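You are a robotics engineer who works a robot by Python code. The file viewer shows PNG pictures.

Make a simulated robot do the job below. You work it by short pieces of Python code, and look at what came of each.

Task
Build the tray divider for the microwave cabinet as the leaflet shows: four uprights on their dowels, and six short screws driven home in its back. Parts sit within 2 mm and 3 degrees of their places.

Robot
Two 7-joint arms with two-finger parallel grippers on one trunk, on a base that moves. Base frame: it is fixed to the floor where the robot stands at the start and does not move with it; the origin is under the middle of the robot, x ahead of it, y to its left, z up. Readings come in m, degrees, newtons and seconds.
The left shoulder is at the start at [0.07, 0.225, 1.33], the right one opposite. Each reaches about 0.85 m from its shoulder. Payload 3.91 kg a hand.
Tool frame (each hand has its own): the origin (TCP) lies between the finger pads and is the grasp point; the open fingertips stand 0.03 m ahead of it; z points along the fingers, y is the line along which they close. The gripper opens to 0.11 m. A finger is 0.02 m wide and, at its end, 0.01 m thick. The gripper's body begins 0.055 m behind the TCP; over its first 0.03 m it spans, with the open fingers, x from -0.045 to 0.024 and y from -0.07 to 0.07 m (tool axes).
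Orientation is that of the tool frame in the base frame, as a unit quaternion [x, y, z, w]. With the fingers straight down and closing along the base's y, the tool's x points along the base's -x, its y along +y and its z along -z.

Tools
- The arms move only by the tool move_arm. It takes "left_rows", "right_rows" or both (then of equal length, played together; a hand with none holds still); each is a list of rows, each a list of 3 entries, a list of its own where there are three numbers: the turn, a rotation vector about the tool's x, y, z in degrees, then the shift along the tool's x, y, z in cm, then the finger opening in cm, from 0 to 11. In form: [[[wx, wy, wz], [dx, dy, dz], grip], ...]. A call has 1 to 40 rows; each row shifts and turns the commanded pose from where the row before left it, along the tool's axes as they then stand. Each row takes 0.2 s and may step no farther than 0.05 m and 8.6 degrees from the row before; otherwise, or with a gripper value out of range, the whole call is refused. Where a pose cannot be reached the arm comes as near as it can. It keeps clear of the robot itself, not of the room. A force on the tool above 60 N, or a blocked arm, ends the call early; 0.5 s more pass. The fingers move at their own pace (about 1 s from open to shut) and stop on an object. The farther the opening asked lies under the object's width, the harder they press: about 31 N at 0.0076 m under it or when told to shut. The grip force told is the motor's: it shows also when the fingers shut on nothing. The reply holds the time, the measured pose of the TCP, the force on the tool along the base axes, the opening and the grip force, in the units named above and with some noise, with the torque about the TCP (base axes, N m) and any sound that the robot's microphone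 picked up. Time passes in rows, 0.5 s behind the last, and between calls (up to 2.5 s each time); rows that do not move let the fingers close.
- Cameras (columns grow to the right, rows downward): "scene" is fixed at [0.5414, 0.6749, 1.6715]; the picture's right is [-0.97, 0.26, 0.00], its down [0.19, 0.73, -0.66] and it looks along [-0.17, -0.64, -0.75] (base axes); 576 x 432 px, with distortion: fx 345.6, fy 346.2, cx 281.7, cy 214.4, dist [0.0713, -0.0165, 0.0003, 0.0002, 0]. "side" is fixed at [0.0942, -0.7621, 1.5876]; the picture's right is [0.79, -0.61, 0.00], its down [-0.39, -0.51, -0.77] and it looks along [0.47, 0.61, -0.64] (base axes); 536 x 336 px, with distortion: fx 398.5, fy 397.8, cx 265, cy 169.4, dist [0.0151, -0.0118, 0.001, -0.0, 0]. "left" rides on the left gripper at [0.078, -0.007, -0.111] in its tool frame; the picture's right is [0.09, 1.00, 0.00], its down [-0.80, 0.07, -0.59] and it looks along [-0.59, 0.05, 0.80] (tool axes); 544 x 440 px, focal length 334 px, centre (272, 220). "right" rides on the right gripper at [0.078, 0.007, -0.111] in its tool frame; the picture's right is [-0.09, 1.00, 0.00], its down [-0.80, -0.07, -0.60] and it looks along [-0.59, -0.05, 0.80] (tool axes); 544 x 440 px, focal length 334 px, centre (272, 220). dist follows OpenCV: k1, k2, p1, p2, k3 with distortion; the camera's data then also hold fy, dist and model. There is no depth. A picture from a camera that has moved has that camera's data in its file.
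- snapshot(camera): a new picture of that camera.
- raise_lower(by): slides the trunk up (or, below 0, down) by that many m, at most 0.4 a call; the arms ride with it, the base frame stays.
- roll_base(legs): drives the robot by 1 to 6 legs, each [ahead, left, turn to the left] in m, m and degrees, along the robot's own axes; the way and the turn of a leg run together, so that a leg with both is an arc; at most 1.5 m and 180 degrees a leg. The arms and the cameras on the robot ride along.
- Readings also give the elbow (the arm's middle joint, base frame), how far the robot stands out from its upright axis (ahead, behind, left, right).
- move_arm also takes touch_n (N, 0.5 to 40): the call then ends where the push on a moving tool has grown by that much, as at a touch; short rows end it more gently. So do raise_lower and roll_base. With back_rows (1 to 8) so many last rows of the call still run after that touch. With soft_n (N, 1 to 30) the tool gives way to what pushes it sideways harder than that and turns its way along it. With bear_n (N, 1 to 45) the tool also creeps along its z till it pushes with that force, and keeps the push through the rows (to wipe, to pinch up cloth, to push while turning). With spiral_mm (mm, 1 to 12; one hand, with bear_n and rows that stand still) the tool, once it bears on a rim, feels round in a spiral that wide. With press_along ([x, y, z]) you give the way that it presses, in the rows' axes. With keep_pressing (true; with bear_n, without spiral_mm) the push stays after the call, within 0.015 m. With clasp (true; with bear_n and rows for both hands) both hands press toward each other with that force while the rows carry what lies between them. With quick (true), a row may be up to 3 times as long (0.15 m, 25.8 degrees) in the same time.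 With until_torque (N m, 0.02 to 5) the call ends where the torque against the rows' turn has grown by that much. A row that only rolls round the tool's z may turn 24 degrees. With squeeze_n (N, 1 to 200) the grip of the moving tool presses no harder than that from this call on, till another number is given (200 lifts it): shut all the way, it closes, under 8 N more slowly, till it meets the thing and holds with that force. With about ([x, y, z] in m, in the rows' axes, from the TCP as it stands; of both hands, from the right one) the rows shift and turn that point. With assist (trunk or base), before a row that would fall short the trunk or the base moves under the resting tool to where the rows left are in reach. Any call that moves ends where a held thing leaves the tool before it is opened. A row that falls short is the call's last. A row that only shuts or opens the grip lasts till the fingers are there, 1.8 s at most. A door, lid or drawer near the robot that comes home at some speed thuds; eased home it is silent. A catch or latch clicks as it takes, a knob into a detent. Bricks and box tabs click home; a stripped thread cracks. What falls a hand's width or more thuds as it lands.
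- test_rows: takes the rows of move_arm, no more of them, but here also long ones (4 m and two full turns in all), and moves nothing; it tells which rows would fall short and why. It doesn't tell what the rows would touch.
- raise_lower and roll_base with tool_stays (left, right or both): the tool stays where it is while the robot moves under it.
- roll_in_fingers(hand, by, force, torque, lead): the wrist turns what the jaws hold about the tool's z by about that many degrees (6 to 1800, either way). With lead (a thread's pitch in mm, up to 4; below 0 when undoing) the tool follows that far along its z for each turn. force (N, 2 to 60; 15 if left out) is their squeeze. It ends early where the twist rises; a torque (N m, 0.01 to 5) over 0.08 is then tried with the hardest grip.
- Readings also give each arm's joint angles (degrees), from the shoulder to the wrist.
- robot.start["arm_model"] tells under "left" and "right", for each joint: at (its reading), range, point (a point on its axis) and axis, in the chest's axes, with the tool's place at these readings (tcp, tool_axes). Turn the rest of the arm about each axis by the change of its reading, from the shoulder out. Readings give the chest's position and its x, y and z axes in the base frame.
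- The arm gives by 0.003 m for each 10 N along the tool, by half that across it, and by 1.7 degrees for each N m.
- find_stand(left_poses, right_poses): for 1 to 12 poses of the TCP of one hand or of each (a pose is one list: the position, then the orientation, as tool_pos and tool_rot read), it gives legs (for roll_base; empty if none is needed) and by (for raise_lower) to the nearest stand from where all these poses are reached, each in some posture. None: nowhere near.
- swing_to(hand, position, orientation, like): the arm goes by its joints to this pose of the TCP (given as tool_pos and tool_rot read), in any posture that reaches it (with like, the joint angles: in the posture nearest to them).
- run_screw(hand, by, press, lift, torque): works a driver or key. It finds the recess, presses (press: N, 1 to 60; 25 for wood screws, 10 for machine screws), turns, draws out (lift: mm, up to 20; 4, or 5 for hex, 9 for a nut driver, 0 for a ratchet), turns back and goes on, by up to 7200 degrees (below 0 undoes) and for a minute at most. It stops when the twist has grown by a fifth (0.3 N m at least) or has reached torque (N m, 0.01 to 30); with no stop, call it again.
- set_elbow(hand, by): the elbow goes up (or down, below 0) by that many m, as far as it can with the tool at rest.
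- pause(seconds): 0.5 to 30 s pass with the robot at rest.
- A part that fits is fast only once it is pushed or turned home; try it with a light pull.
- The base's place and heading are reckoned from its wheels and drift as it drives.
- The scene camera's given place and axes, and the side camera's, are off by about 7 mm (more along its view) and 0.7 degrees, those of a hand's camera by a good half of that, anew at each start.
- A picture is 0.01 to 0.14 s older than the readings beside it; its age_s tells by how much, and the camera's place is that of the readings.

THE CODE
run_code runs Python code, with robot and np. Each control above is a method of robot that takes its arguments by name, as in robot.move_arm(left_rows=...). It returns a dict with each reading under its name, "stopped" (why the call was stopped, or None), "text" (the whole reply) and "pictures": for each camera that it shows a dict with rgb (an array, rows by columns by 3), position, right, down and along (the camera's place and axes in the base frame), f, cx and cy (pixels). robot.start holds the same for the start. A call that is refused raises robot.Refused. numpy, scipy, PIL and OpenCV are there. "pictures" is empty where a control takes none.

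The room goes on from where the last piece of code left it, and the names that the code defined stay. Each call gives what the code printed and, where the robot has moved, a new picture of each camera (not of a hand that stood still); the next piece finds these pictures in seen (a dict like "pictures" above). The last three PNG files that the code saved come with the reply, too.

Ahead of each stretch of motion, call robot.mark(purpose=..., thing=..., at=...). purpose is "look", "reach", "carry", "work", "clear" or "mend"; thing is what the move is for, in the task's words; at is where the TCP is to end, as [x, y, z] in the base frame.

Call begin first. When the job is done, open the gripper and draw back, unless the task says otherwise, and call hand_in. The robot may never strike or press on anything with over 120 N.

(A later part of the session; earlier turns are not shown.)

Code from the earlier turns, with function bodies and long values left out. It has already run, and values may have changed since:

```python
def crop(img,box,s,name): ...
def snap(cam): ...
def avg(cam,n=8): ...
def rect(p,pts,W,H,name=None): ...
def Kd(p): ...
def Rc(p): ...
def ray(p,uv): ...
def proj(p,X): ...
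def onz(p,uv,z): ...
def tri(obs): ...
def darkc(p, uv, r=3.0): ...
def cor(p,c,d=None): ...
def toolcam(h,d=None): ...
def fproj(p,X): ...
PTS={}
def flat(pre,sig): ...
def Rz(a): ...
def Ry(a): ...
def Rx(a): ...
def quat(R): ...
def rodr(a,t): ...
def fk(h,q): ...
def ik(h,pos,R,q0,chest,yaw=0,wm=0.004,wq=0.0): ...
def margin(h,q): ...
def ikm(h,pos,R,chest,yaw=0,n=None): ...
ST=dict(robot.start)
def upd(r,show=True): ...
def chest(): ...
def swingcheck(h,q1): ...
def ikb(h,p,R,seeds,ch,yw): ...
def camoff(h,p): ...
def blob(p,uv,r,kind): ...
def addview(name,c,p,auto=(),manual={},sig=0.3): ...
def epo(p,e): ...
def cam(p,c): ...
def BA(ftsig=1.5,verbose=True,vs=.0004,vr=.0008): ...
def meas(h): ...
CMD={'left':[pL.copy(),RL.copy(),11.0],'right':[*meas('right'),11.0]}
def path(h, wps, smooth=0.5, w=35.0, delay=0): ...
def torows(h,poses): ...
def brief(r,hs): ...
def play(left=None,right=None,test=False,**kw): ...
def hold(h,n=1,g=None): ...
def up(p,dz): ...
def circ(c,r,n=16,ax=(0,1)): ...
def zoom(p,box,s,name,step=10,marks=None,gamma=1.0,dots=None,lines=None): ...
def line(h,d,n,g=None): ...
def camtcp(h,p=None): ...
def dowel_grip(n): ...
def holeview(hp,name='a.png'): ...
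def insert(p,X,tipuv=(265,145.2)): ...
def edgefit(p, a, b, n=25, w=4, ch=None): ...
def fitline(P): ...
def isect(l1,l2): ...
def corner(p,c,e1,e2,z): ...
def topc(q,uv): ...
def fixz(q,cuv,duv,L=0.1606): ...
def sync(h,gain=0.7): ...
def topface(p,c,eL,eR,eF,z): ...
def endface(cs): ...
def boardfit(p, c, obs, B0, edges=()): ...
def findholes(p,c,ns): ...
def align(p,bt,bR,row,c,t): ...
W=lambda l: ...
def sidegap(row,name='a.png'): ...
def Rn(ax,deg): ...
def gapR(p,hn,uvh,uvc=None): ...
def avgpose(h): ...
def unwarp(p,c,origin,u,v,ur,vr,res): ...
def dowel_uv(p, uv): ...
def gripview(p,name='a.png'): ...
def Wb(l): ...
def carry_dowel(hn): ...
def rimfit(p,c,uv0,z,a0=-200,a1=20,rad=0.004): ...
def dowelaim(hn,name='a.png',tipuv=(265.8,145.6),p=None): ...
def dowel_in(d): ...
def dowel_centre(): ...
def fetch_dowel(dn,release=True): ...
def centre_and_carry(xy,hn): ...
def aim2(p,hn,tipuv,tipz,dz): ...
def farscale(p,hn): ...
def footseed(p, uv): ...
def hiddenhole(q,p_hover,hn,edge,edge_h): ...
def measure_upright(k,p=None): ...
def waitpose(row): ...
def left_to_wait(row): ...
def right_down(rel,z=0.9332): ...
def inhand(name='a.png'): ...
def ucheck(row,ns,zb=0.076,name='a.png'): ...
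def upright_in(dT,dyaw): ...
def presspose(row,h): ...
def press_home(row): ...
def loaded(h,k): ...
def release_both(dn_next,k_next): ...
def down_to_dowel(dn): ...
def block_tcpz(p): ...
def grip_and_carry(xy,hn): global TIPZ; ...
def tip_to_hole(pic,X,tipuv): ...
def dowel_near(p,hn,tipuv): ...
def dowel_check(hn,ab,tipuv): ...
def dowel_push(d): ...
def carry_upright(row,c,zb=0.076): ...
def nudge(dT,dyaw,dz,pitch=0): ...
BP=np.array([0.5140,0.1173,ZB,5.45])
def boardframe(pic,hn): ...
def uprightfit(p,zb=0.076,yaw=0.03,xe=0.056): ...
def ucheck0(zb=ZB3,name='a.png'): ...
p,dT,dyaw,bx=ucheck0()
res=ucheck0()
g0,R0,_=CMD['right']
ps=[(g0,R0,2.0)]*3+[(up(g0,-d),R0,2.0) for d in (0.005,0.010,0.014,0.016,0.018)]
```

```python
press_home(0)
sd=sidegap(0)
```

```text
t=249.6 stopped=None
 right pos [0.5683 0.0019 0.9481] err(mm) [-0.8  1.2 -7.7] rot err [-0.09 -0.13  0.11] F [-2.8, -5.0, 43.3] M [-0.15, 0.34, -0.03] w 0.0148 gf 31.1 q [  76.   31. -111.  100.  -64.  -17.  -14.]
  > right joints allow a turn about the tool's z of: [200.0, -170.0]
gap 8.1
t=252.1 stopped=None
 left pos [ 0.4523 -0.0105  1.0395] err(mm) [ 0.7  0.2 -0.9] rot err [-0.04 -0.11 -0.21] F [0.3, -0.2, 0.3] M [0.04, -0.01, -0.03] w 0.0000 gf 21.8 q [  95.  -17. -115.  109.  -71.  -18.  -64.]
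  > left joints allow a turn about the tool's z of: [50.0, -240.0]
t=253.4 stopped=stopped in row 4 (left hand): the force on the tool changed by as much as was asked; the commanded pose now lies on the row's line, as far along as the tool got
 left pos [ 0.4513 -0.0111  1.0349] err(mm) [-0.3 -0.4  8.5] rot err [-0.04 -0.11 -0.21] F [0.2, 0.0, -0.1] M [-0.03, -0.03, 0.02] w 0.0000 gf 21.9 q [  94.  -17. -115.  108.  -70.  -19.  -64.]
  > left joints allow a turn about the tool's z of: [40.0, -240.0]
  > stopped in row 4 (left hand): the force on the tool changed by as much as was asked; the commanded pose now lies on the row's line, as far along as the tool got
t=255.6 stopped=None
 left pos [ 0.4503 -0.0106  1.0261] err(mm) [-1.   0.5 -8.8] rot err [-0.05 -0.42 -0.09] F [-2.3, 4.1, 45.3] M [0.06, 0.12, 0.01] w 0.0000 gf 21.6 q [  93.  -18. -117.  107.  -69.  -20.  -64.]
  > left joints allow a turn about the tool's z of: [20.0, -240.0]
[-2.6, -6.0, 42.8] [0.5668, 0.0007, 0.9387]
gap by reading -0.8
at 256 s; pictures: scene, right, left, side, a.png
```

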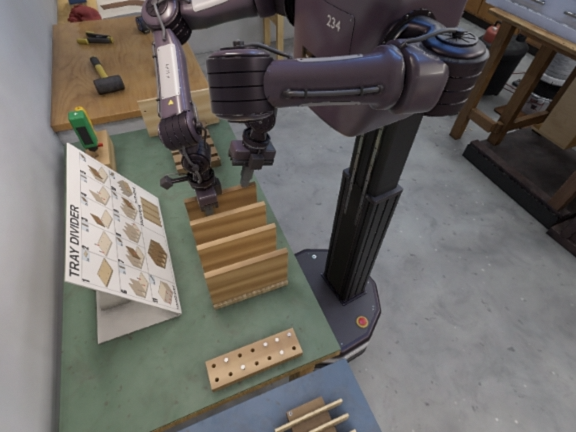

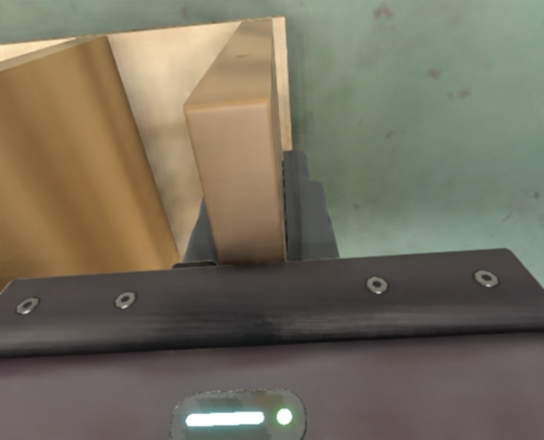

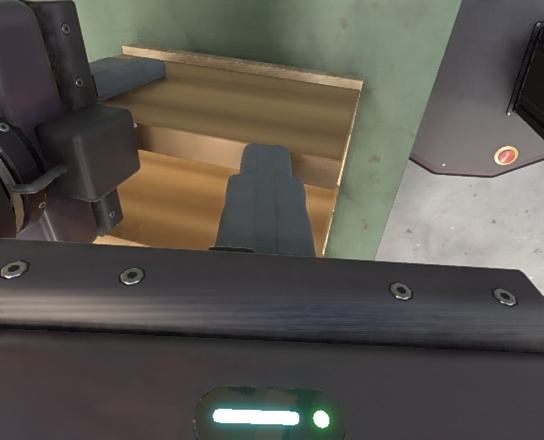

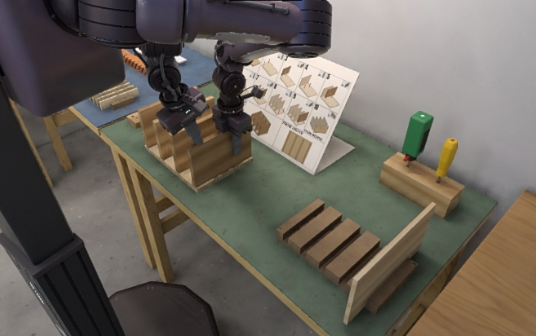

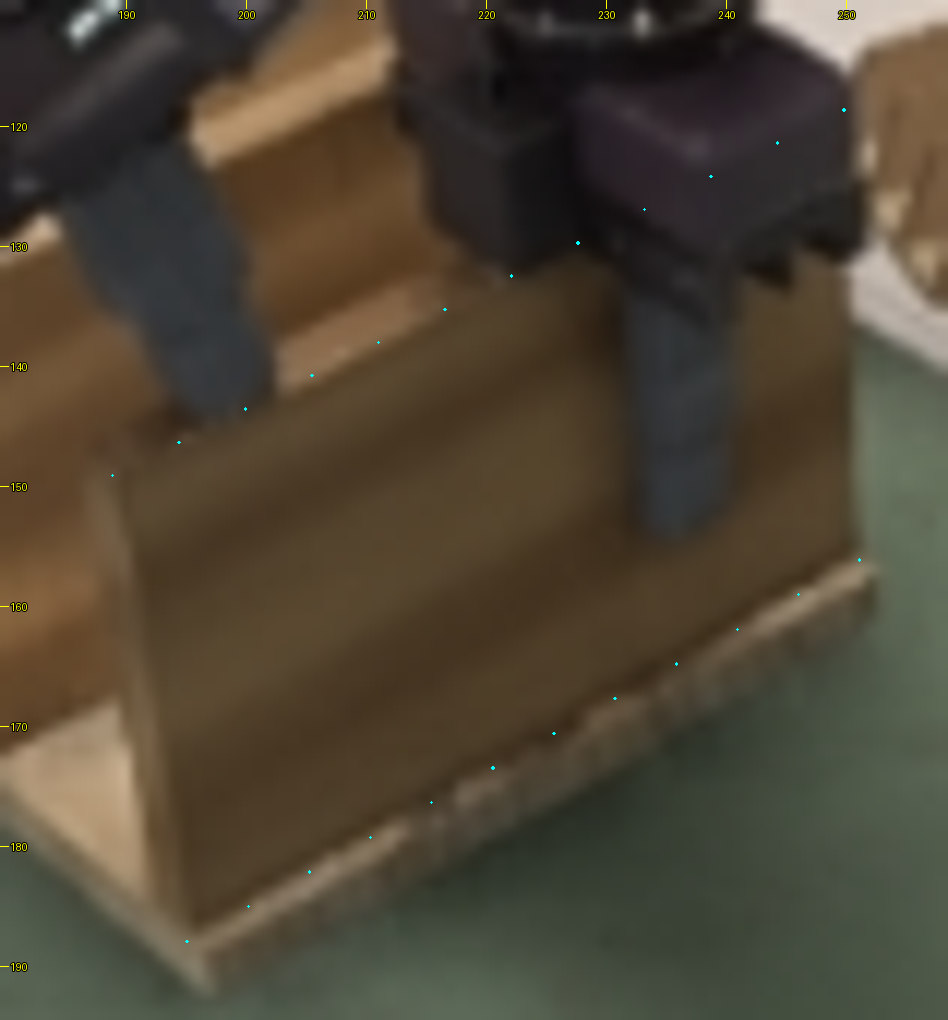

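```python
ch,yw=chest()
Rb=Rz(BP[3]); exb,eyb=Rb[:,0],Rb[:,1]
RG=Rb@np.diag([1,-1,-1.])
def tip_pose(y,th,x0=0.0,lift=0.006):
    t=np.radians(th); zz=0.1*np.sin(t)+0.09*np.cos(t)+lift
    p=Wb([x0,y,0]); p[2]=0.8505+zz
    return p,Rn(eyb,-th)@RG
def follow(h,poses,q,ch,yw,show=True,wq=0.002):
    out=[]
    for p,R in poses:
        q,e,el=ik(h,p,R,q,ch,yw,wq=wq); out.append((q,e,el))
        if show: print(h,p.round(3),'q',q.round(0),'e %.4f m %.0f'%(e,margin(h,q)),'elbow',el.round(2))
    return out
for h,y in (('left',0.1215),('right',-0.1215)):
    follow(h,[tip_pose(y,t) for t in range(0,91,10)],np.array(ST[h+'_joint angles']),ch,yw)
```

```text
left [0.502 0.238 0.946] q [  77.   34. -113.  102.  -62.  -16.  -33.] e 0.0000 m 22 elbow [0.38 0.46 1.34]
left [0.502 0.238 0.962] q [  74.   40. -109.  110.  -60.  -30.  -34.] e 0.0000 m 24 elbow [0.35 0.48 1.34]
left [0.502 0.238 0.975] q [  67.   46. -104.  117.  -55.  -44.  -39.] e 0.0000 m 27 elbow [0.32 0.5  1.32]
left [0.502 0.238 0.984] q [  61.   52. -104.  122.  -37.  -56.  -55.] e 0.0000 m 22 elbow [0.28 0.51 1.31]
left [0.502 0.238 0.99 ] q [  56.   56. -113.  125.    8.  -61.  -91.] e 0.0001 m 19 elbow [0.26 0.52 1.3 ]
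left [0.502 0.238 0.991] q [  41.   53. -112.  121.   51.  -54. -129.] e 0.0001 m 23 elbow [0.24 0.5  1.26]
left [0.502 0.238 0.988] q [  26.   50. -103.  116.   65.  -40. -143.] e 0.0001 m 19 elbow [0.2  0.48 1.22]
left [0.502 0.238 0.981] q [  11.   46.  -91.  109.   67.  -23. -148.] e 0.0001 m 17 elbow [0.17 0.46 1.19]
left [0.502 0.238 0.971] q [   0.   41.  -79.  100.   67.   -6. -149.] e 0.0001 m 17 elbow [0.13 0.43 1.17]
left [0.502 0.238 0.956] q [  -7.   32.  -69.   88.   66.   11. -147.] e 0.0000 m 18 elbow [0.11 0.39 1.15]
right [ 0.526 -0.004  0.946] q [  75.   32. -113.  106.  -64.  -21.   -9.] e 0.0000 m 20 elbow [ 0.56 -0.26  1.33]
right [ 0.526 -0.004  0.962] q [  76.   32. -114.  113.  -65.  -33.   -3.] e 0.0000 m 19 elbow [ 0.56 -0.26  1.34]
right [ 0.526 -0.004  0.975] q [  77.   30. -116.  118.  -67.  -45.    4.] e 0.0001 m 17 elbow [ 0.56 -0.25  1.34]
right [ 0.526 -0.004  0.984] q [  79.   23. -122.  120.  -72.  -55.   18.] e 0.0002 m 12 elbow [ 0.57 -0.22  1.34]
right [ 0.526 -0.004  0.99 ] q [  88.    0. -139.  120.  -78.  -55.   51.] e 0.0004 m 6 elbow [ 0.57 -0.1   1.38]
right [ 0.526 -0.004  0.991] q [  89.  -12. -146.  117.  -83.  -54.   66.] e 0.0223 m 1 elbow [ 0.54 -0.05  1.39]
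right [ 0.526 -0.004  0.988] q [  82.   -2. -146.  111.  -83.  -70.   57.] e 0.0615 m 1 elbow [ 0.56 -0.09  1.35]
right [ 0.526 -0.004  0.981] q [  58.   22. -128.  110.  -49. -113.   -1.] e 0.0002 m 2 elbow [ 0.53 -0.22  1.25]
right [ 0.526 -0.004  0.971] q [  66.   10. -146.  104.  -20. -114.  -11.] e 0.0151 m 1 elbow [ 0.55 -0.16  1.27]
right [ 0.526 -0.004  0.956] q [  61.    6. -146.   92.  -26. -114.   -5.] e 0.0484 m 1 elbow [ 0.53 -0.14  1.25]
at 256 s; pictures: none, as the robot has not moved
```

```python
def standchest(x,y,yaw,z): return np.array([x,y,z]),yaw
def minmarg(h,poses,q,ch,yw,wq=0.001):
    o=follow(h,poses,q,ch,yw,False,wq); return min(margin(h,a) if e<0.001 else -e*1000 for a,e,_ in o), max(np.abs(o[i+1][0]-o[i][0]).max() for i in range(len(o)-1))
qL=np.array([77,34,-113,102,-62,-16,-33.]); qR=np.array([75,32,-113,106,-64,-21,-9.])
PL=[tip_pose(0.1215,t) for t in range(0,91,6)]; PR=[tip_pose(-0.1215,t) for t in range(0,91,6)]
c=Wb([0,0,0])
for d in (0.30,0.36,0.42,0.48,0.54):
    for z in (1.2,1.3,1.40):
        b=c-d*exb; chx=np.array([b[0],b[1],z])
        print(d,z,np.round(minmarg('left',PL,qL,chx,BP[3])),np.round(minmarg('right',PR,qR,chx,BP[3])))
```

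```text
0.3 1.2 [-175.   17.] [-175.   16.]
0.3 1.3 [-202.   23.] [-201.   22.]
0.3 1.4 [-83.  21.] [-83.  27.]
0.36 1.2 [-140.   19.] [-140.   18.]
0.36 1.3 [-173.   24.] [-173.   22.]
0.36 1.4 [-47.  35.] [-46.  31.]
0.42 1.2 [-111.   22.] [-111.   21.]
0.42 1.3 [-16.  18.] [-32.  54.]
0.42 1.4 [16. 45.] [15. 48.]
0.48 1.2 [-29.  53.] [-30.  56.]
0.48 1.3 [12. 69.] [ 4. 49.]
0.48 1.4 [19. 29.] [18. 29.]
0.54 1.2 [14. 67.] [13. 70.]
0.54 1.3 [18. 35.] [18. 35.]
0.54 1.4 [20. 22.] [20. 23.]
at 256 s; pictures: none, as the robot has not moved
```

```python
sd=avg('side',10); sc=avg('scene',10)
zoom(sd,(370,100,475,220),8,'a.png',gamma=0.8)
zoom(sd,(335,195,445,330),7,'b.png',gamma=0.8)
zoom(sc,(55,85,215,185),7,'c.png',gamma=0.8)
```

```text
at 256 s; pictures: a.png, b.png, c.png
```

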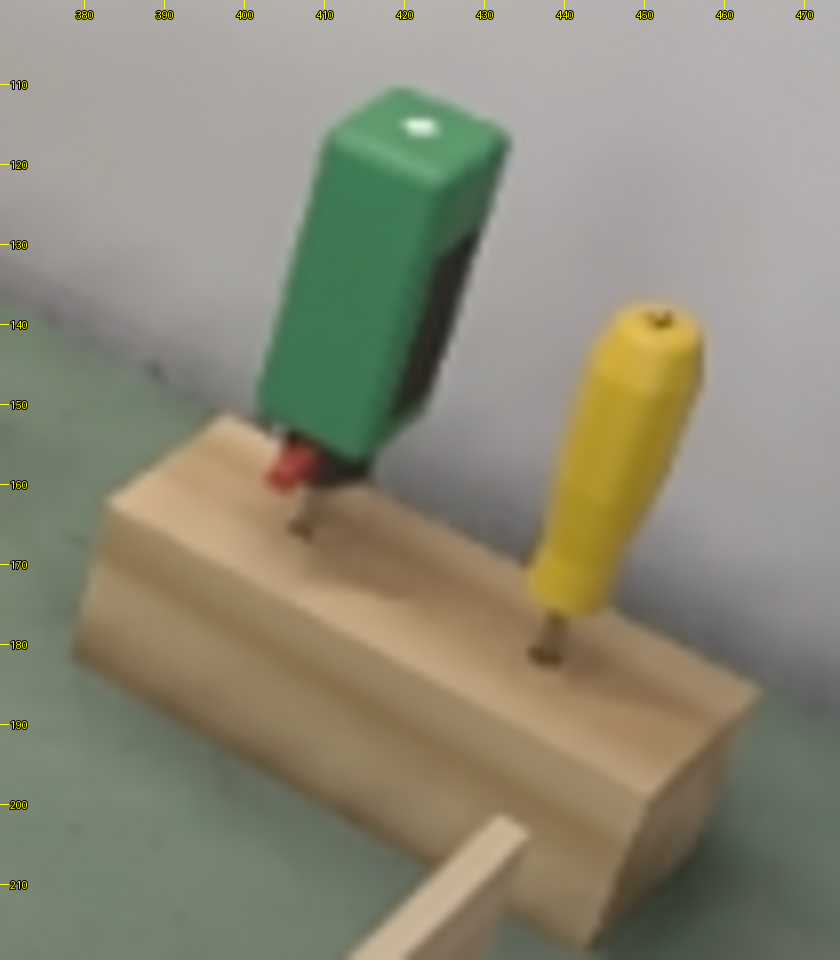

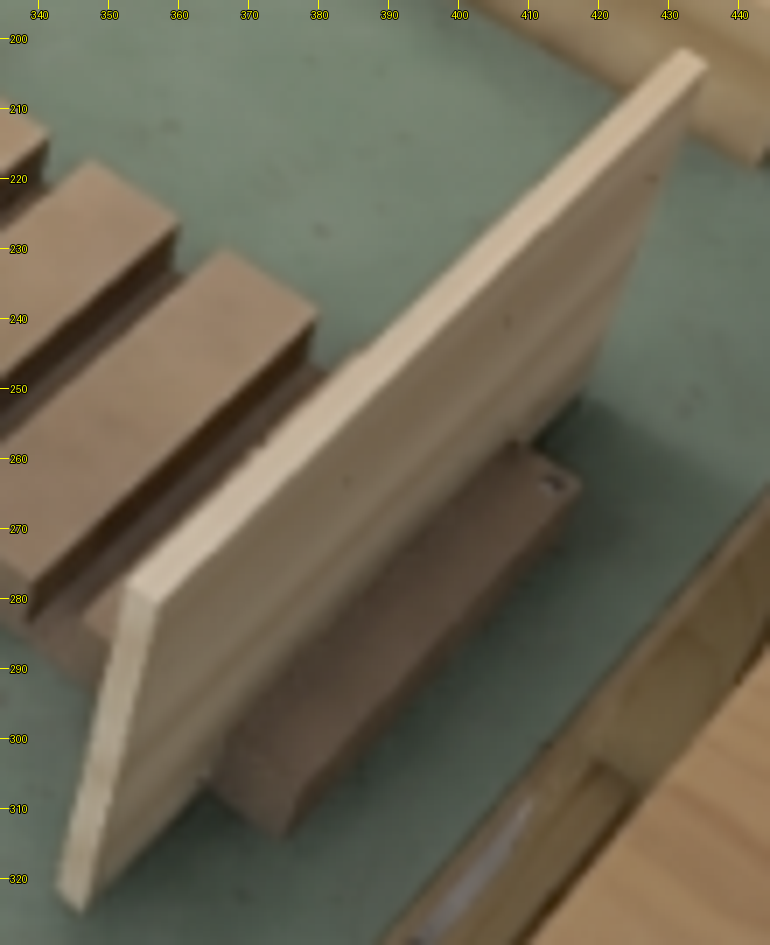

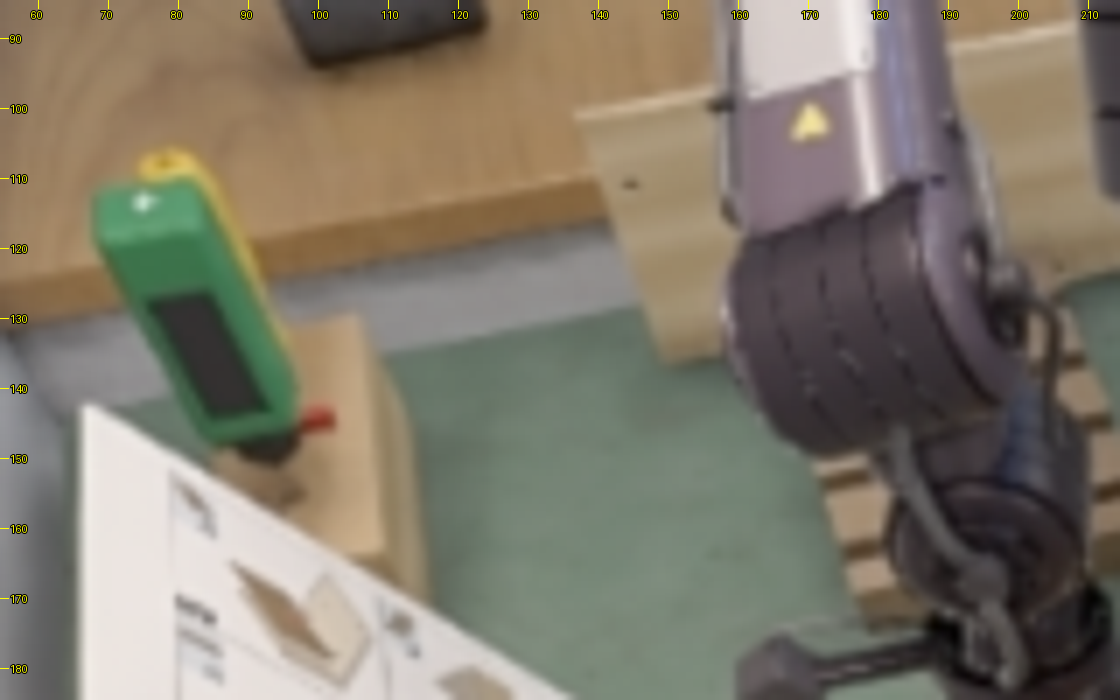

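```python
S=cam(sd,'side'); C=cam(sc,'scene')
def tri2(obs):
    A=np.zeros((3,3));b=np.zeros(3)
    for p,uv in obs:
        d=ray(p,uv); M=np.eye(3)-np.outer(d,d); A+=M;b+=M@p['position']
    X=np.linalg.solve(A,b); return X.round(4),[np.round(fproj(p,X)-uv,1) for p,uv in obs]
print('entry',tri2([(S,(407,165.7)),(C,(96,155))]))
print('block corner',tri2([(S,(383,162)),(C,(109.3,163.8))]))
print('top',tri2([(S,(421.7,115.3)),(C,(75.3,113.3))]))
print('bar end',tri2([(S,(404.3,159.3)),(C,(102,144.3))]))
print('body bottom near-left',tri2([(S,(401.7,151)),(C,(97,146))]))
print('top corners',[onz(S,u,1.076).round(4) for u in [(410,116),(419.5,110),(433.7,116),(424.3,122.5)]])
print('back top',[onz(S,u,1.002).round(4) for u in [(352.3,277.7),(356.7,281),(432,201.3),(435.3,203.5)]])
# reach for screwing
def holesT(x0=0.0):
    o=Wb([x0,0,0]); out=[]
    for y,xx in [(0.1215,-0.03),(0.0405,-0.03),(-0.0405,-0.03),(-0.1215,-0.03),(0.081,0.0825),(-0.081,0.0825)]:
        p=o+exb*xx+eyb*y; p[2]=1.06; out.append(p)
    return out
for d,dy,hd,z in [(0.364,0.0,8,1.44),(0.42,0,0,1.44),(0.48,0,0,1.44),(0.48,0,0,1.40),(0.48,-0.05,0,1.44),(0.48,0.05,0,1.44)]:
    b=c-d*exb+dy*eyb; chx=np.array([b[0],b[1],z]); yw_=BP[3]+hd
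    ms=[]
    for p in holesT():
        q,e,el=ikm('left',up(p,0.195),RG,chx,yw_); ms.append(round(margin('left',q)) if e<0.001 else -round(e*1000))
    m2=[]
    for k in ['s_r0','s_l4','s_r5']:
        q,e,el=ikm('left',up(PTS[k],0.15),RG,chx,yw_); m2.append(round(margin('left',q)) if e<0.001 else -round(e*1000))
    pb=c-0.03*exb; pb[2]=1.056; m3=[]
    for RB in (np.c_[-eyb,[0,0,-1],exb],np.c_[eyb,[0,0,1],exb]):
        q,e,el=ikm('right',pb,RB,chx,yw_); m3.append((round(margin('right',q)) if e<0.001 else -round(e*1000),q.round(0)))
    print(d,dy,hd,z,ms,m2,m3)
```

```text
entry (array([ 0.883 , -0.3433,  0.922 ]), [array([ 0.6, -0.5]), array([0.6, 0.4])])
block corner (array([ 0.8446, -0.2937,  0.9198]), [array([-0.2,  0.2]), array([-0.2, -0.1])])
top (array([ 0.8799, -0.344 ,  1.0772]), [array([ 0.1, -0.1]), array([0.2, 0.1])])
bar end (array([ 0.853 , -0.3463,  0.9586]), [array([ 0.1, -0.1]), array([0.1, 0. ])])
body bottom near-left (array([ 0.8634, -0.3274,  0.9684]), [array([-0.,  0.]), array([-0., -0.])])
top corners [array([ 0.8568, -0.3282,  1.076 ]), array([ 0.8969, -0.3256,  1.076 ]), array([ 0.9004, -0.3624,  1.076 ]), array([ 0.8596, -0.3656,  1.076 ])]
back top [array([ 0.4624, -0.5251,  1.002 ]), array([ 0.4634, -0.5343,  1.002 ]), array([ 0.7309, -0.4975,  1.002 ]), array([ 0.7307, -0.5055,  1.002 ])]
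0.364 0.0 8 1.44 [17, 24, 20, 6, 21, 7] [18, 19, 19] [(26, array([-32.,   4., -50.,  99.,  58.,  27., -89.])), (26, array([-32.,   4., -50.,  99.,  58.,  27.,  91.]))]
0.42 0 0 1.44 [17, 21, 23, 13, 18, 13] [18, 19, 19] [(27, array([-20.,   4., -54.,  93.,  54.,  18., -89.])), (27, array([-20.,   4., -54.,  93.,  54.,  18.,  91.]))]
0.48 0 0 1.44 [17, 20, 21, 10, 16, 3] [19, 19, 19] [(26, array([-10.,   3., -53.,  87.,  54.,  11., -85.])), (26, array([-10.,   3., -53.,  87.,  54.,  11.,  95.]))]
0.48 0 0 1.4 [17, 20, 21, 10, 16, 2] [16, 17, 17] [(27, array([-11.,   4., -54.,  96.,  54.,   7., -91.])), (27, array([-11.,   4., -54.,  96.,  54.,   7.,  89.]))]
0.48 -0.05 0 1.44 [15, 18, 21, 19, 15, 14] [19, 19, 19] [(19, array([ -6.,  -4., -58.,  79.,  59.,  12., -85.])), (19, array([ -6.,  -4., -58.,  79.,  59.,  12.,  95.]))]
0.48 0.05 0 1.44 [19, 21, 16, -3, 17, -22] [19, 19, 19] [(32, array([-13.,   9., -49.,  94.,  50.,  10., -84.])), (32, array([-14.,   9., -48.,  94.,  49.,  11.,  96.]))]
at 256 s; pictures: none, as the robot has not moved
```

```python
X0=0.01
loaded('left',0.00035); loaded('right',0.00052)
gl=CMD['left'][0]; gr=CMD['right'][0]; print(gl,gr)
GL=Wb([X0,0.1215,0.075]); GR=Wb([X0,-0.1215,0.075])
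robot.mark(purpose='reach',thing='tray divider',at=GL.tolist())
pl_=path('left',[(np.r_[gl[:2],1.055],None,3.2,0.08),(np.r_[GL[:2],1.05],RG,3.2,0.16)],smooth=0.6,w=38)
pr_=path('right',[(None,None,3.2,0.1,0.8),(np.r_[gr[:2],0.951],None,3.2,0.04),(None,None,3.2,0.1,0.4),(np.r_[GR[:2],0.951],RG,3.2,0.05)],smooth=0.5)
t=play(left=pl_,right=pr_,test=True)
if 'every row' in t['text']:
    r=play(left=pl_,right=pr_); sync('left',1.0); sync('right',1.0)
```

```text
[ 0.4499 -0.0106  1.0104] [0.5676 0.001  0.9175]
18 rows; every row is in reach
t=260.3 stopped=None
 left pos [0.5131 0.24   1.0505] err(mm) [0.7 0.8 0.5] rot err [-0.14  0.57  0.05] F [0.3, 0.0, 0.0] M [-0.01, -0.01, -0.03] w 0.0321 gf 0.2 q [  96.   36. -116.  115.  -67.   -4.  -21.]
 right pos [ 0.537  -0.0006  0.9566] err(mm) [1.5 2.1 5.6] rot err [-0.38  0.67  0.05] F [-0.7, -0.4, 0.3] M [0.02, -0.04, 0.0] w 0.0319 gf 0.1 q [  75.   32. -111.  107.  -66.  -20.   -9.]
  > left joints allow a turn about the tool's z of: [160.0, -190.0]
  > right joints allow a turn about the tool's z of: [190.0, -180.0]
at 260 s; pictures: scene, right, left, side
```

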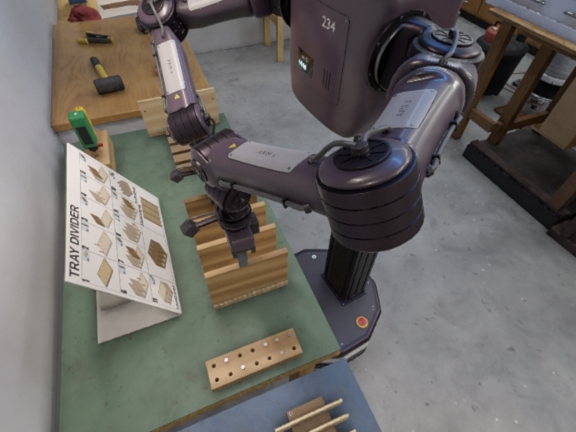

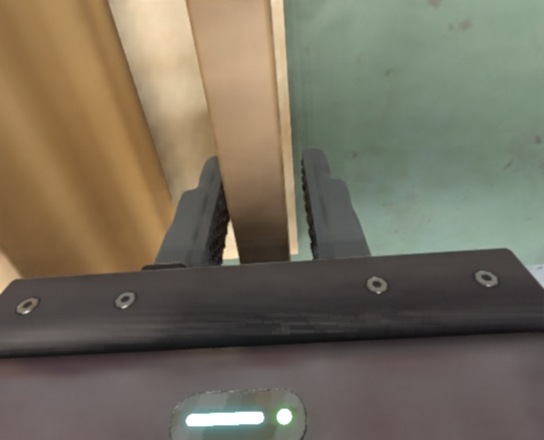

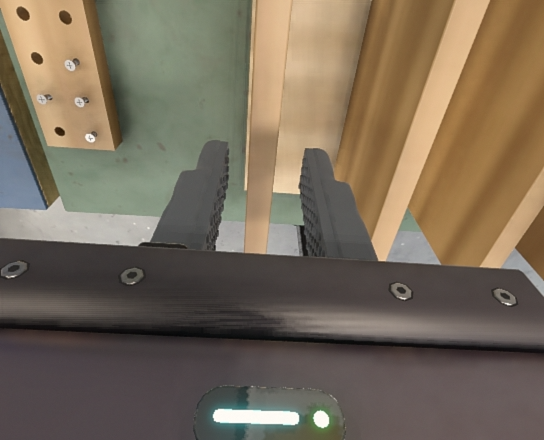

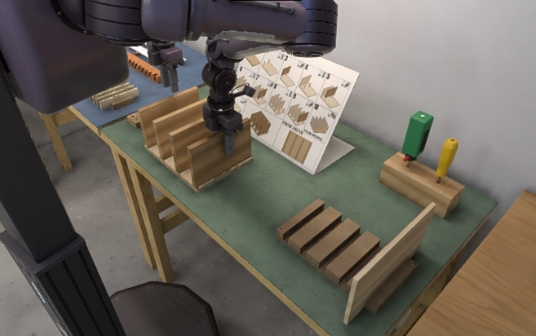

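```python
refL=avg('left',4); refR=avg('right',4)
def leg_to(x,y,hd):
    x0,y0,h0=ST['robot x, y, heading']; dth=hd-h0; d=Rz(-h0-dth/2)@np.array([x-x0,y-y0,0]); s=np.sinc(np.radians(dth)/2/np.pi)
    return [float(d[0]/s),float(d[1]/s),float(dth)]
b=c-0.475*exb-0.005*eyb
lg=leg_to(b[0],b[1],BP[3]); print(b,lg)
robot.mark(purpose='reach',thing='tray divider',at=GL.tolist())
r=upd(robot.roll_base(legs=[lg],tool_stays='both'),False); brief(r,['left','right']); print(r['robot x, y, heading'],r['chest position'])
for h in ('left','right'): sync(h,1.0)
newL=avg('left',4); newR=avg('right',4)
```

```text
[0.0416 0.0672 0.8655] [-0.11175068701527682, 0.06322798754800898, -8.45]
t=263.6 stopped=None
 left pos [0.5128 0.2397 1.0506] err(mm) [-1.   0.1 -0.2] rot err [ 0.02 -0.01  0.44] F [0.1, -0.1, -0.6] M [0.02, -0.03, 0.0] w 0.0321 gf 0.0 q [  96.   29. -116.   94.  -67.    4.  -25.]
 right pos [ 0.5369 -0.0006  0.9561] err(mm) [-0.5  0.5 -1. ] rot err [ 0.41 -0.04 -0.19] F [0.1, 0.5, 0.6] M [-0.01, 0.0, 0.02] w 0.0319 gf 0.0 q [  78.   24. -109.   81.  -65.   -7.  -32.]
[0.0423, 0.0651, 5.3] [0.0513, 0.0638, 1.4105]
at 264 s; pictures: scene, side
```

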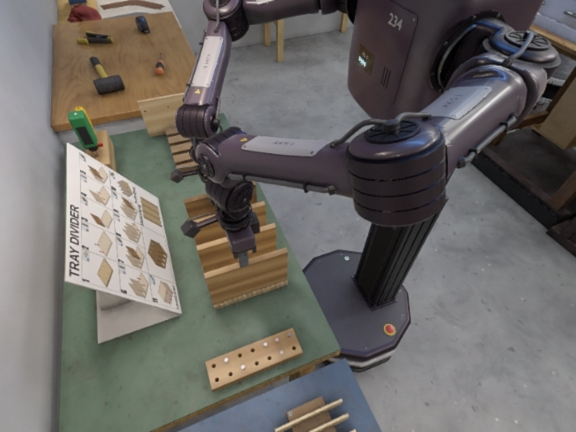

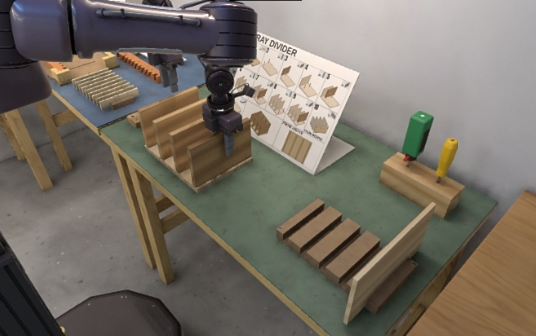

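```python
def asm_edges(T=None):
    E=[]
    def box(x0,x1,y0,y1,z0,z1):
        P=[[x,y,z] for x in(x0,x1) for y in(y0,y1) for z in(z0,z1)]
        for i in range(8):
            for j in range(i+1,8):
                if bin(i^j).count('1')==1: E.append((np.array(P[i]),np.array(P[j])))
    box(-.1,.1,-.135,.135,-.015,0)
    for i in range(4): y=(i-1.5)*.081; box(-.1,.1,y-.0075,y+.0075,0,.13)
    return E
def overlay(p,pc,Wf,name,box=None,s=2,extra=[],edges=None,n=20,gamma=1.0):
    D=[]
    for a,b in (asm_edges() if edges is None else edges):
        for u in np.linspace(0,1,n):
            X=Wf(a+(b-a)*u)
            if (X-pc['position'])@pc['along']>0.02: D.append(fproj(pc,X))
    H,Wd=p['rgb'].shape[:2]
    return zoom(p,box or (0,0,Wd,H),s,name,step=20,dots=D,marks=[fproj(pc,X) for X in extra],gamma=gamma)
SK=['s_r0','s_r1','s_r2','s_l1','s_l4','s_r5']
overlay(newL,cor(newL,'left'),Wb,'a.png',box=(0,0,544,280),extra=[PTS[k] for k in SK])
overlay(newR,cor(newR,'right'),Wb,'b.png',box=(0,0,544,280))
overlay(refL,cor(refL,'left'),Wb,'c.png',box=(0,0,544,280),extra=[PTS[k] for k in SK])
```

```text
at 264 s; pictures: a.png, b.png, c.png
```

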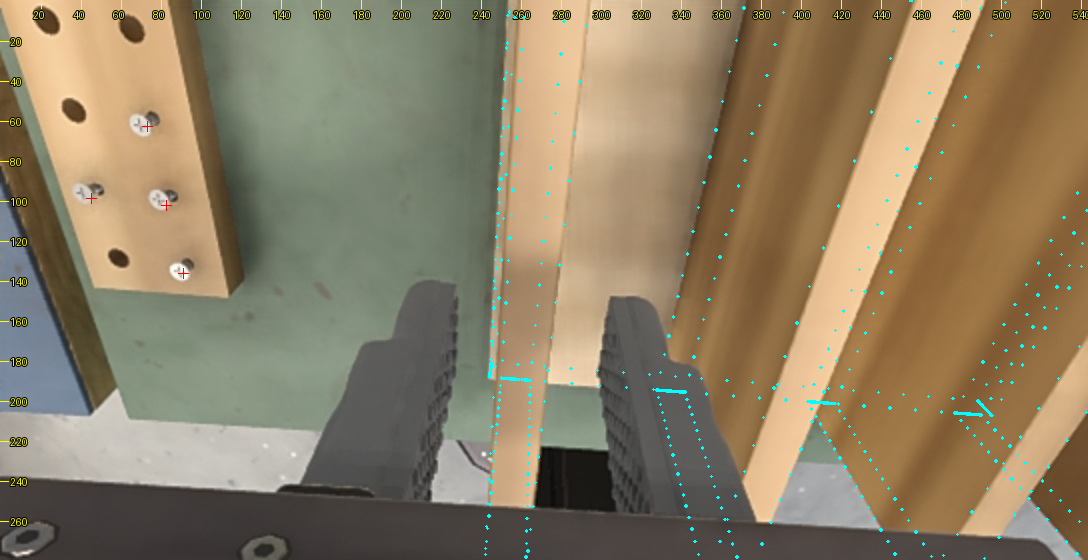

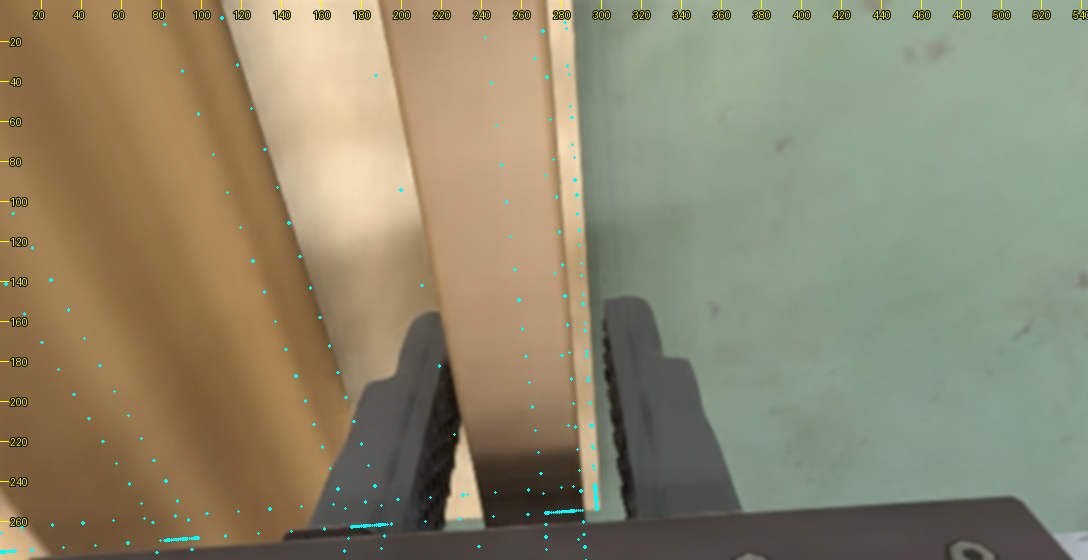

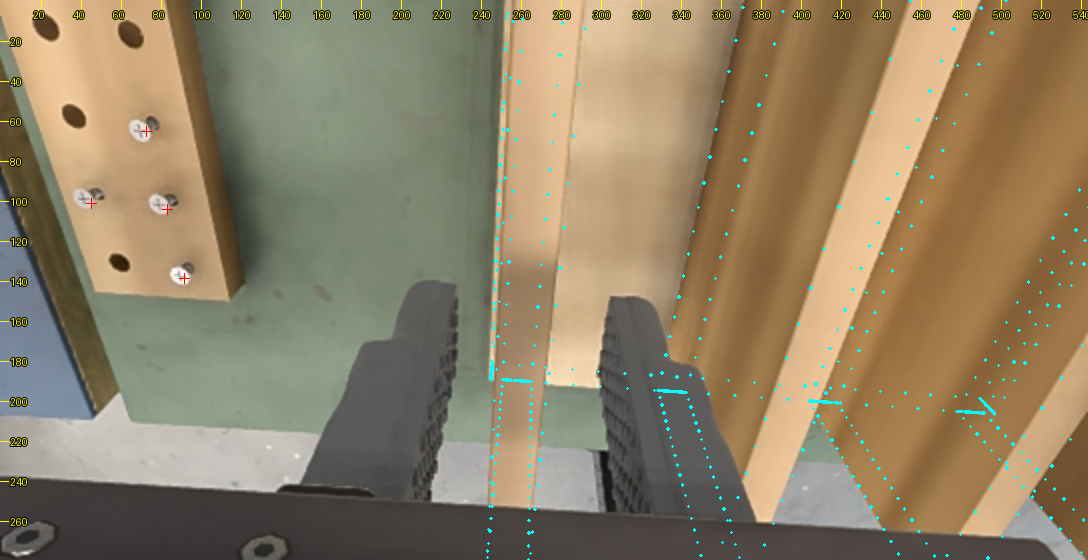

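```python
def tip_traj(P0,R0,piv0,n=18,dx=0.015,clear=0.008,back=False,end=0.004):
    # rigid motion about the point piv0 (middle between both grips), lifted so that the lowest edge stays clear
    out=[]
    for i in range(1,n+1):
        u=i/n; s=u*u*(3-2*u); s=0.6*s+0.4*u; th=90*s; t=np.radians(th)
        low=(0.1+X0)*np.sin(t)+0.09*np.cos(t)
        cl=clear*min(1,s/0.06)*min(1,(1-s)/0.15)+end*s
        pv=piv0+exb*dx*s; pv=np.r_[pv[:2],piv0[2]+low-0.09+cl]
        Q=Rn(eyb,-th); out.append((pv+Q@(P0-piv0),Q@R0,0.0))
    return out
piv=(GL+GR)/2
dl=path('left',[(up(GL,0.004),RG,3.2,0.12)],smooth=0.4); dr=path('right',[(up(GR,0.004),RG,3.2,0.05)],smooth=0.4); dr=dr+[dr[-1]]*(len(dl)-len(dr))
TL=tip_traj(GL,RG,piv); TR=tip_traj(GR,RG,piv)
t=play(left=dl+TL,right=dr+TR,test=True)
ch,yw=chest()
follow('left',[(p,R) for p,R,_ in TL[1::2]],np.array(ST['left_joint angles']),ch,yw);
follow('right',[(p,R) for p,R,_ in TR[1::2]],np.array(ST['right_joint angles']),ch,yw);
```

```text
25 rows; every row is in reach
left [0.513 0.239 0.96 ] q [  80.   30. -112.   88.  -59.  -13.  -32.] e 0.0000 m 25 elbow [0.35 0.45 1.36]
left [0.515 0.239 0.974] q [  77.   35. -107.   96.  -58.  -26.  -33.] e 0.0000 m 26 elbow [0.33 0.47 1.35]
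left [0.517 0.24  0.989] q [  72.   40. -103.  104.  -53.  -41.  -37.] e 0.0000 m 31 elbow [0.31 0.49 1.33]
left [0.519 0.24  0.999] q [  67.   45. -105.  110.  -34.  -56.  -50.] e 0.0000 m 34 elbow [0.28 0.51 1.32]
left [0.521 0.24  1.003] q [  67.   46. -119.  112.   14.  -64.  -82.] e 0.0001 m 28 elbow [0.28 0.51 1.31]
left [0.523 0.24  1.   ] q [  49.   41. -115.  103.   61.  -55. -124.] e 0.0001 m 23 elbow [0.25 0.49 1.25]
left [0.525 0.24  0.991] q [  28.   37.  -96.   94.   70.  -35. -139.] e 0.0001 m 14 elbow [0.2  0.47 1.19]
left [0.526 0.241 0.976] q [  14.   30.  -81.   84.   68.  -16. -142.] e 0.0001 m 16 elbow [0.15 0.43 1.15]
left [0.527 0.241 0.964] q [   8.   24.  -70.   76.   66.   -2. -143.] e 0.0000 m 18 elbow [0.13 0.4  1.13]
right [ 0.536 -0.003  0.96 ] q [  77.   26. -109.   86.  -62.  -14.  -31.] e 0.0000 m 22 elbow [ 0.42 -0.25  1.34]
right [ 0.538 -0.002  0.974] q [  76.   31. -107.   94.  -60.  -26.  -30.] e 0.0000 m 24 elbow [ 0.41 -0.27  1.34]
right [ 0.54  -0.002  0.989] q [  72.   36. -103.  102.  -55.  -42.  -33.] e 0.0000 m 29 elbow [ 0.39 -0.29  1.33]
right [ 0.542 -0.002  0.999] q [  68.   40. -105.  108.  -39.  -57.  -44.] e 0.0000 m 36 elbow [ 0.38 -0.31  1.32]
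right [ 0.544 -0.002  1.003] q [  72.   39. -123.  110.    3.  -66.  -68.] e 0.0001 m 24 elbow [ 0.38 -0.31  1.33]
right [ 0.546 -0.002  1.   ] q [  53.   36. -121.  102.   63.  -60. -122.] e 0.0002 m 21 elbow [ 0.35 -0.3   1.25]
right [ 0.548 -0.002  0.991] q [  29.   33.  -98.   92.   71.  -36. -141.] e 0.0001 m 13 elbow [ 0.28 -0.29  1.18]
right [ 0.549 -0.001  0.976] q [  15.   27.  -81.   83.   69.  -16. -144.] e 0.0001 m 15 elbow [ 0.22 -0.27  1.14]
right [ 0.55  -0.001  0.964] q [   8.   21.  -71.   75.   67.   -2. -144.] e 0.0000 m 17 elbow [ 0.19 -0.24  1.13]
at 264 s; pictures: scene, side
```

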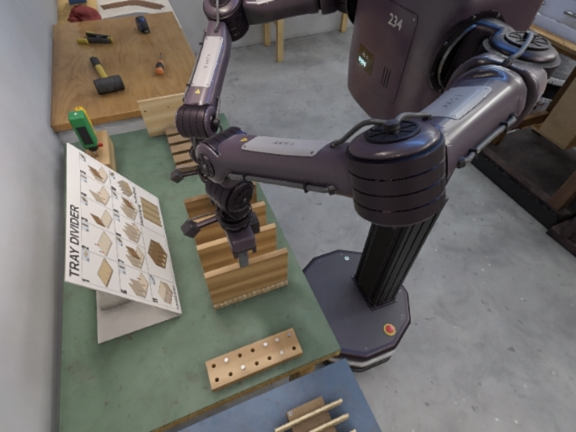

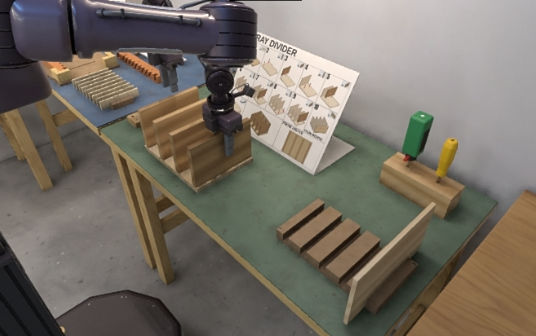

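```python
robot.mark(purpose='reach',thing='tray divider',at=GL.tolist())
dl=path('left',[(up(GL,0.012),RG,2.8,0.13),(up(GL,-0.0007),RG,2.8,0.03)],smooth=0.4)
dr=path('right',[(up(GR,-0.0007),RG,2.8,0.02)],smooth=0.4)
dr=[(CMD['right'][0],CMD['right'][1],3.2)]*(len(dl)-len(dr))+dr
r=play(left=dl+[(dl[-1][0],RG,0.0)],right=dr+[(dr[-1][0],RG,0.0)])
```

```text
t=266.0 stopped=None
 left pos [0.5115 0.2387 0.9398] err(mm) [-0.9 -0.5 -0. ] rot err [ 0.12 -0.11 -0.06] F [-0.7, 1.9, 5.0] M [-0.04, 0.04, 0.05] w 0.0152 gf 30.9 q [  83.   24. -120.   82.  -56.   -3.  -31.]
 right pos [ 0.5361 -0.0035  0.9406] err(mm) [ 0.6 -0.8  0.8] rot err [0.   0.   0.05] F [0.8, 0.5, 3.1] M [0.0, -0.12, -0.08] w 0.0149 gf 30.7 q [  77.   23. -110.   79.  -63.   -8.  -34.]
  > left joints allow a turn about the tool's z of: [150.0, -220.0]
  > right joints allow a turn about the tool's z of: [220.0, -160.0]
at 266 s; pictures: scene, right, left, side
```

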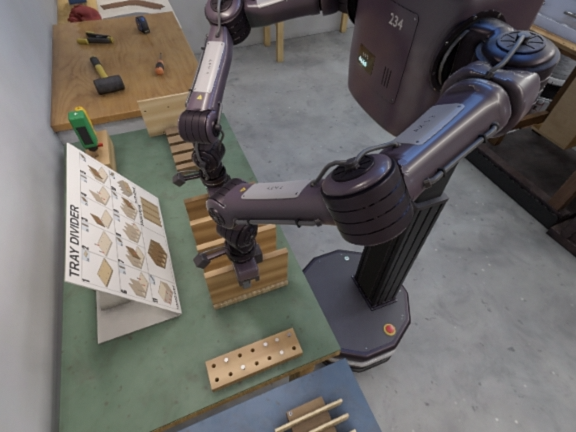

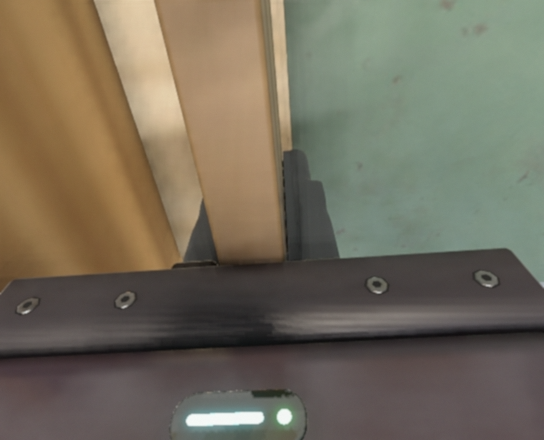

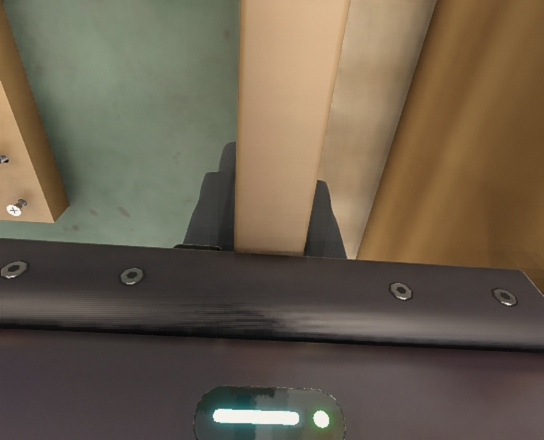

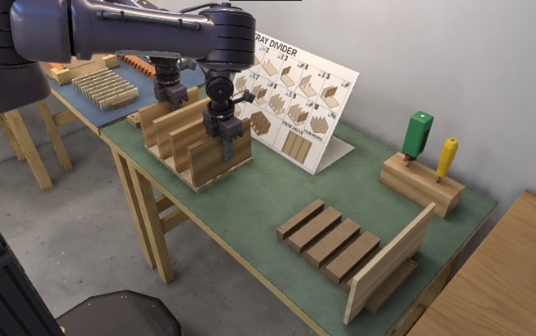

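```python
TL=tip_traj(GL,RG,piv,n=34,clear=0.009,end=0.005); TR=tip_traj(GR,RG,piv,n=34,clear=0.009,end=0.005)
t=play(left=TL,right=TR,test=True)
if 'every row' in t['text']:
    robot.mark(purpose='carry',thing='tray divider',at=TL[-1][0].tolist())
    r=play(left=TL[:6],right=TR[:6])
    fl,fr=r['left_wrist_force'],r['right_wrist_force']
    if not r['stopped'] and fl[2]<-5 and fr[2]<-5 and fl[2]+fr[2]<-14:
        r=play(left=TL[6:],right=TR[6:])
```

```text
34 rows; every row is in reach
t=267.6 stopped=None
 left pos [0.515  0.239  0.9695] err(mm) [ 0.8 -0.4  0.4] rot err [ 0.29  0.01 -0.01] F [1.0, 0.6, -10.2] M [0.31, -0.11, 0.07] w 0.0152 gf 30.8 q [  87.   30. -119.   96.  -55.  -16.  -26.]
 right pos [ 0.5379 -0.0026  0.9672] err(mm) [ 0.6 -0.1 -1.9] rot err [0.39 0.13 0.12] F [-0.7, 0.1, -6.3] M [0.19, 0.05, -0.02] w 0.0149 gf 31.0 q [  80.   30. -110.   93.  -60.  -20.  -28.]
  > left joints allow a turn about the tool's z of: [160.0, -220.0]
  > right joints allow a turn about the tool's z of: [220.0, -160.0]
t=274.7 stopped=None
 left pos [0.5279 0.2392 0.9634] err(mm) [ 0.6 -1.4 -2.1] rot err [-0.27  0.64 -0.02] F [-0.7, -0.1, -9.2] M [0.31, 0.3, -0.09] w 0.0152 gf 31.0 q [  30.   26. -107.   74.   84.  -26. -132.]
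 right pos [ 0.5508 -0.0018  0.9632] err(mm) [ 0.4 -0.5 -2.3] rot err [-0.11  0.56 -0.02] F [0.1, -1.0, -7.3] M [-0.19, 0.2, -0.06] w 0.0149 gf 31.2 q [  29.   24. -105.   73.   84.  -26. -134.]
  > left joints allow a turn about the tool's z of: [40.0, -360.0]
  > right joints allow a turn about the tool's z of: [360.0, -30.0]
at 275 s; pictures: scene, right, left, side
```

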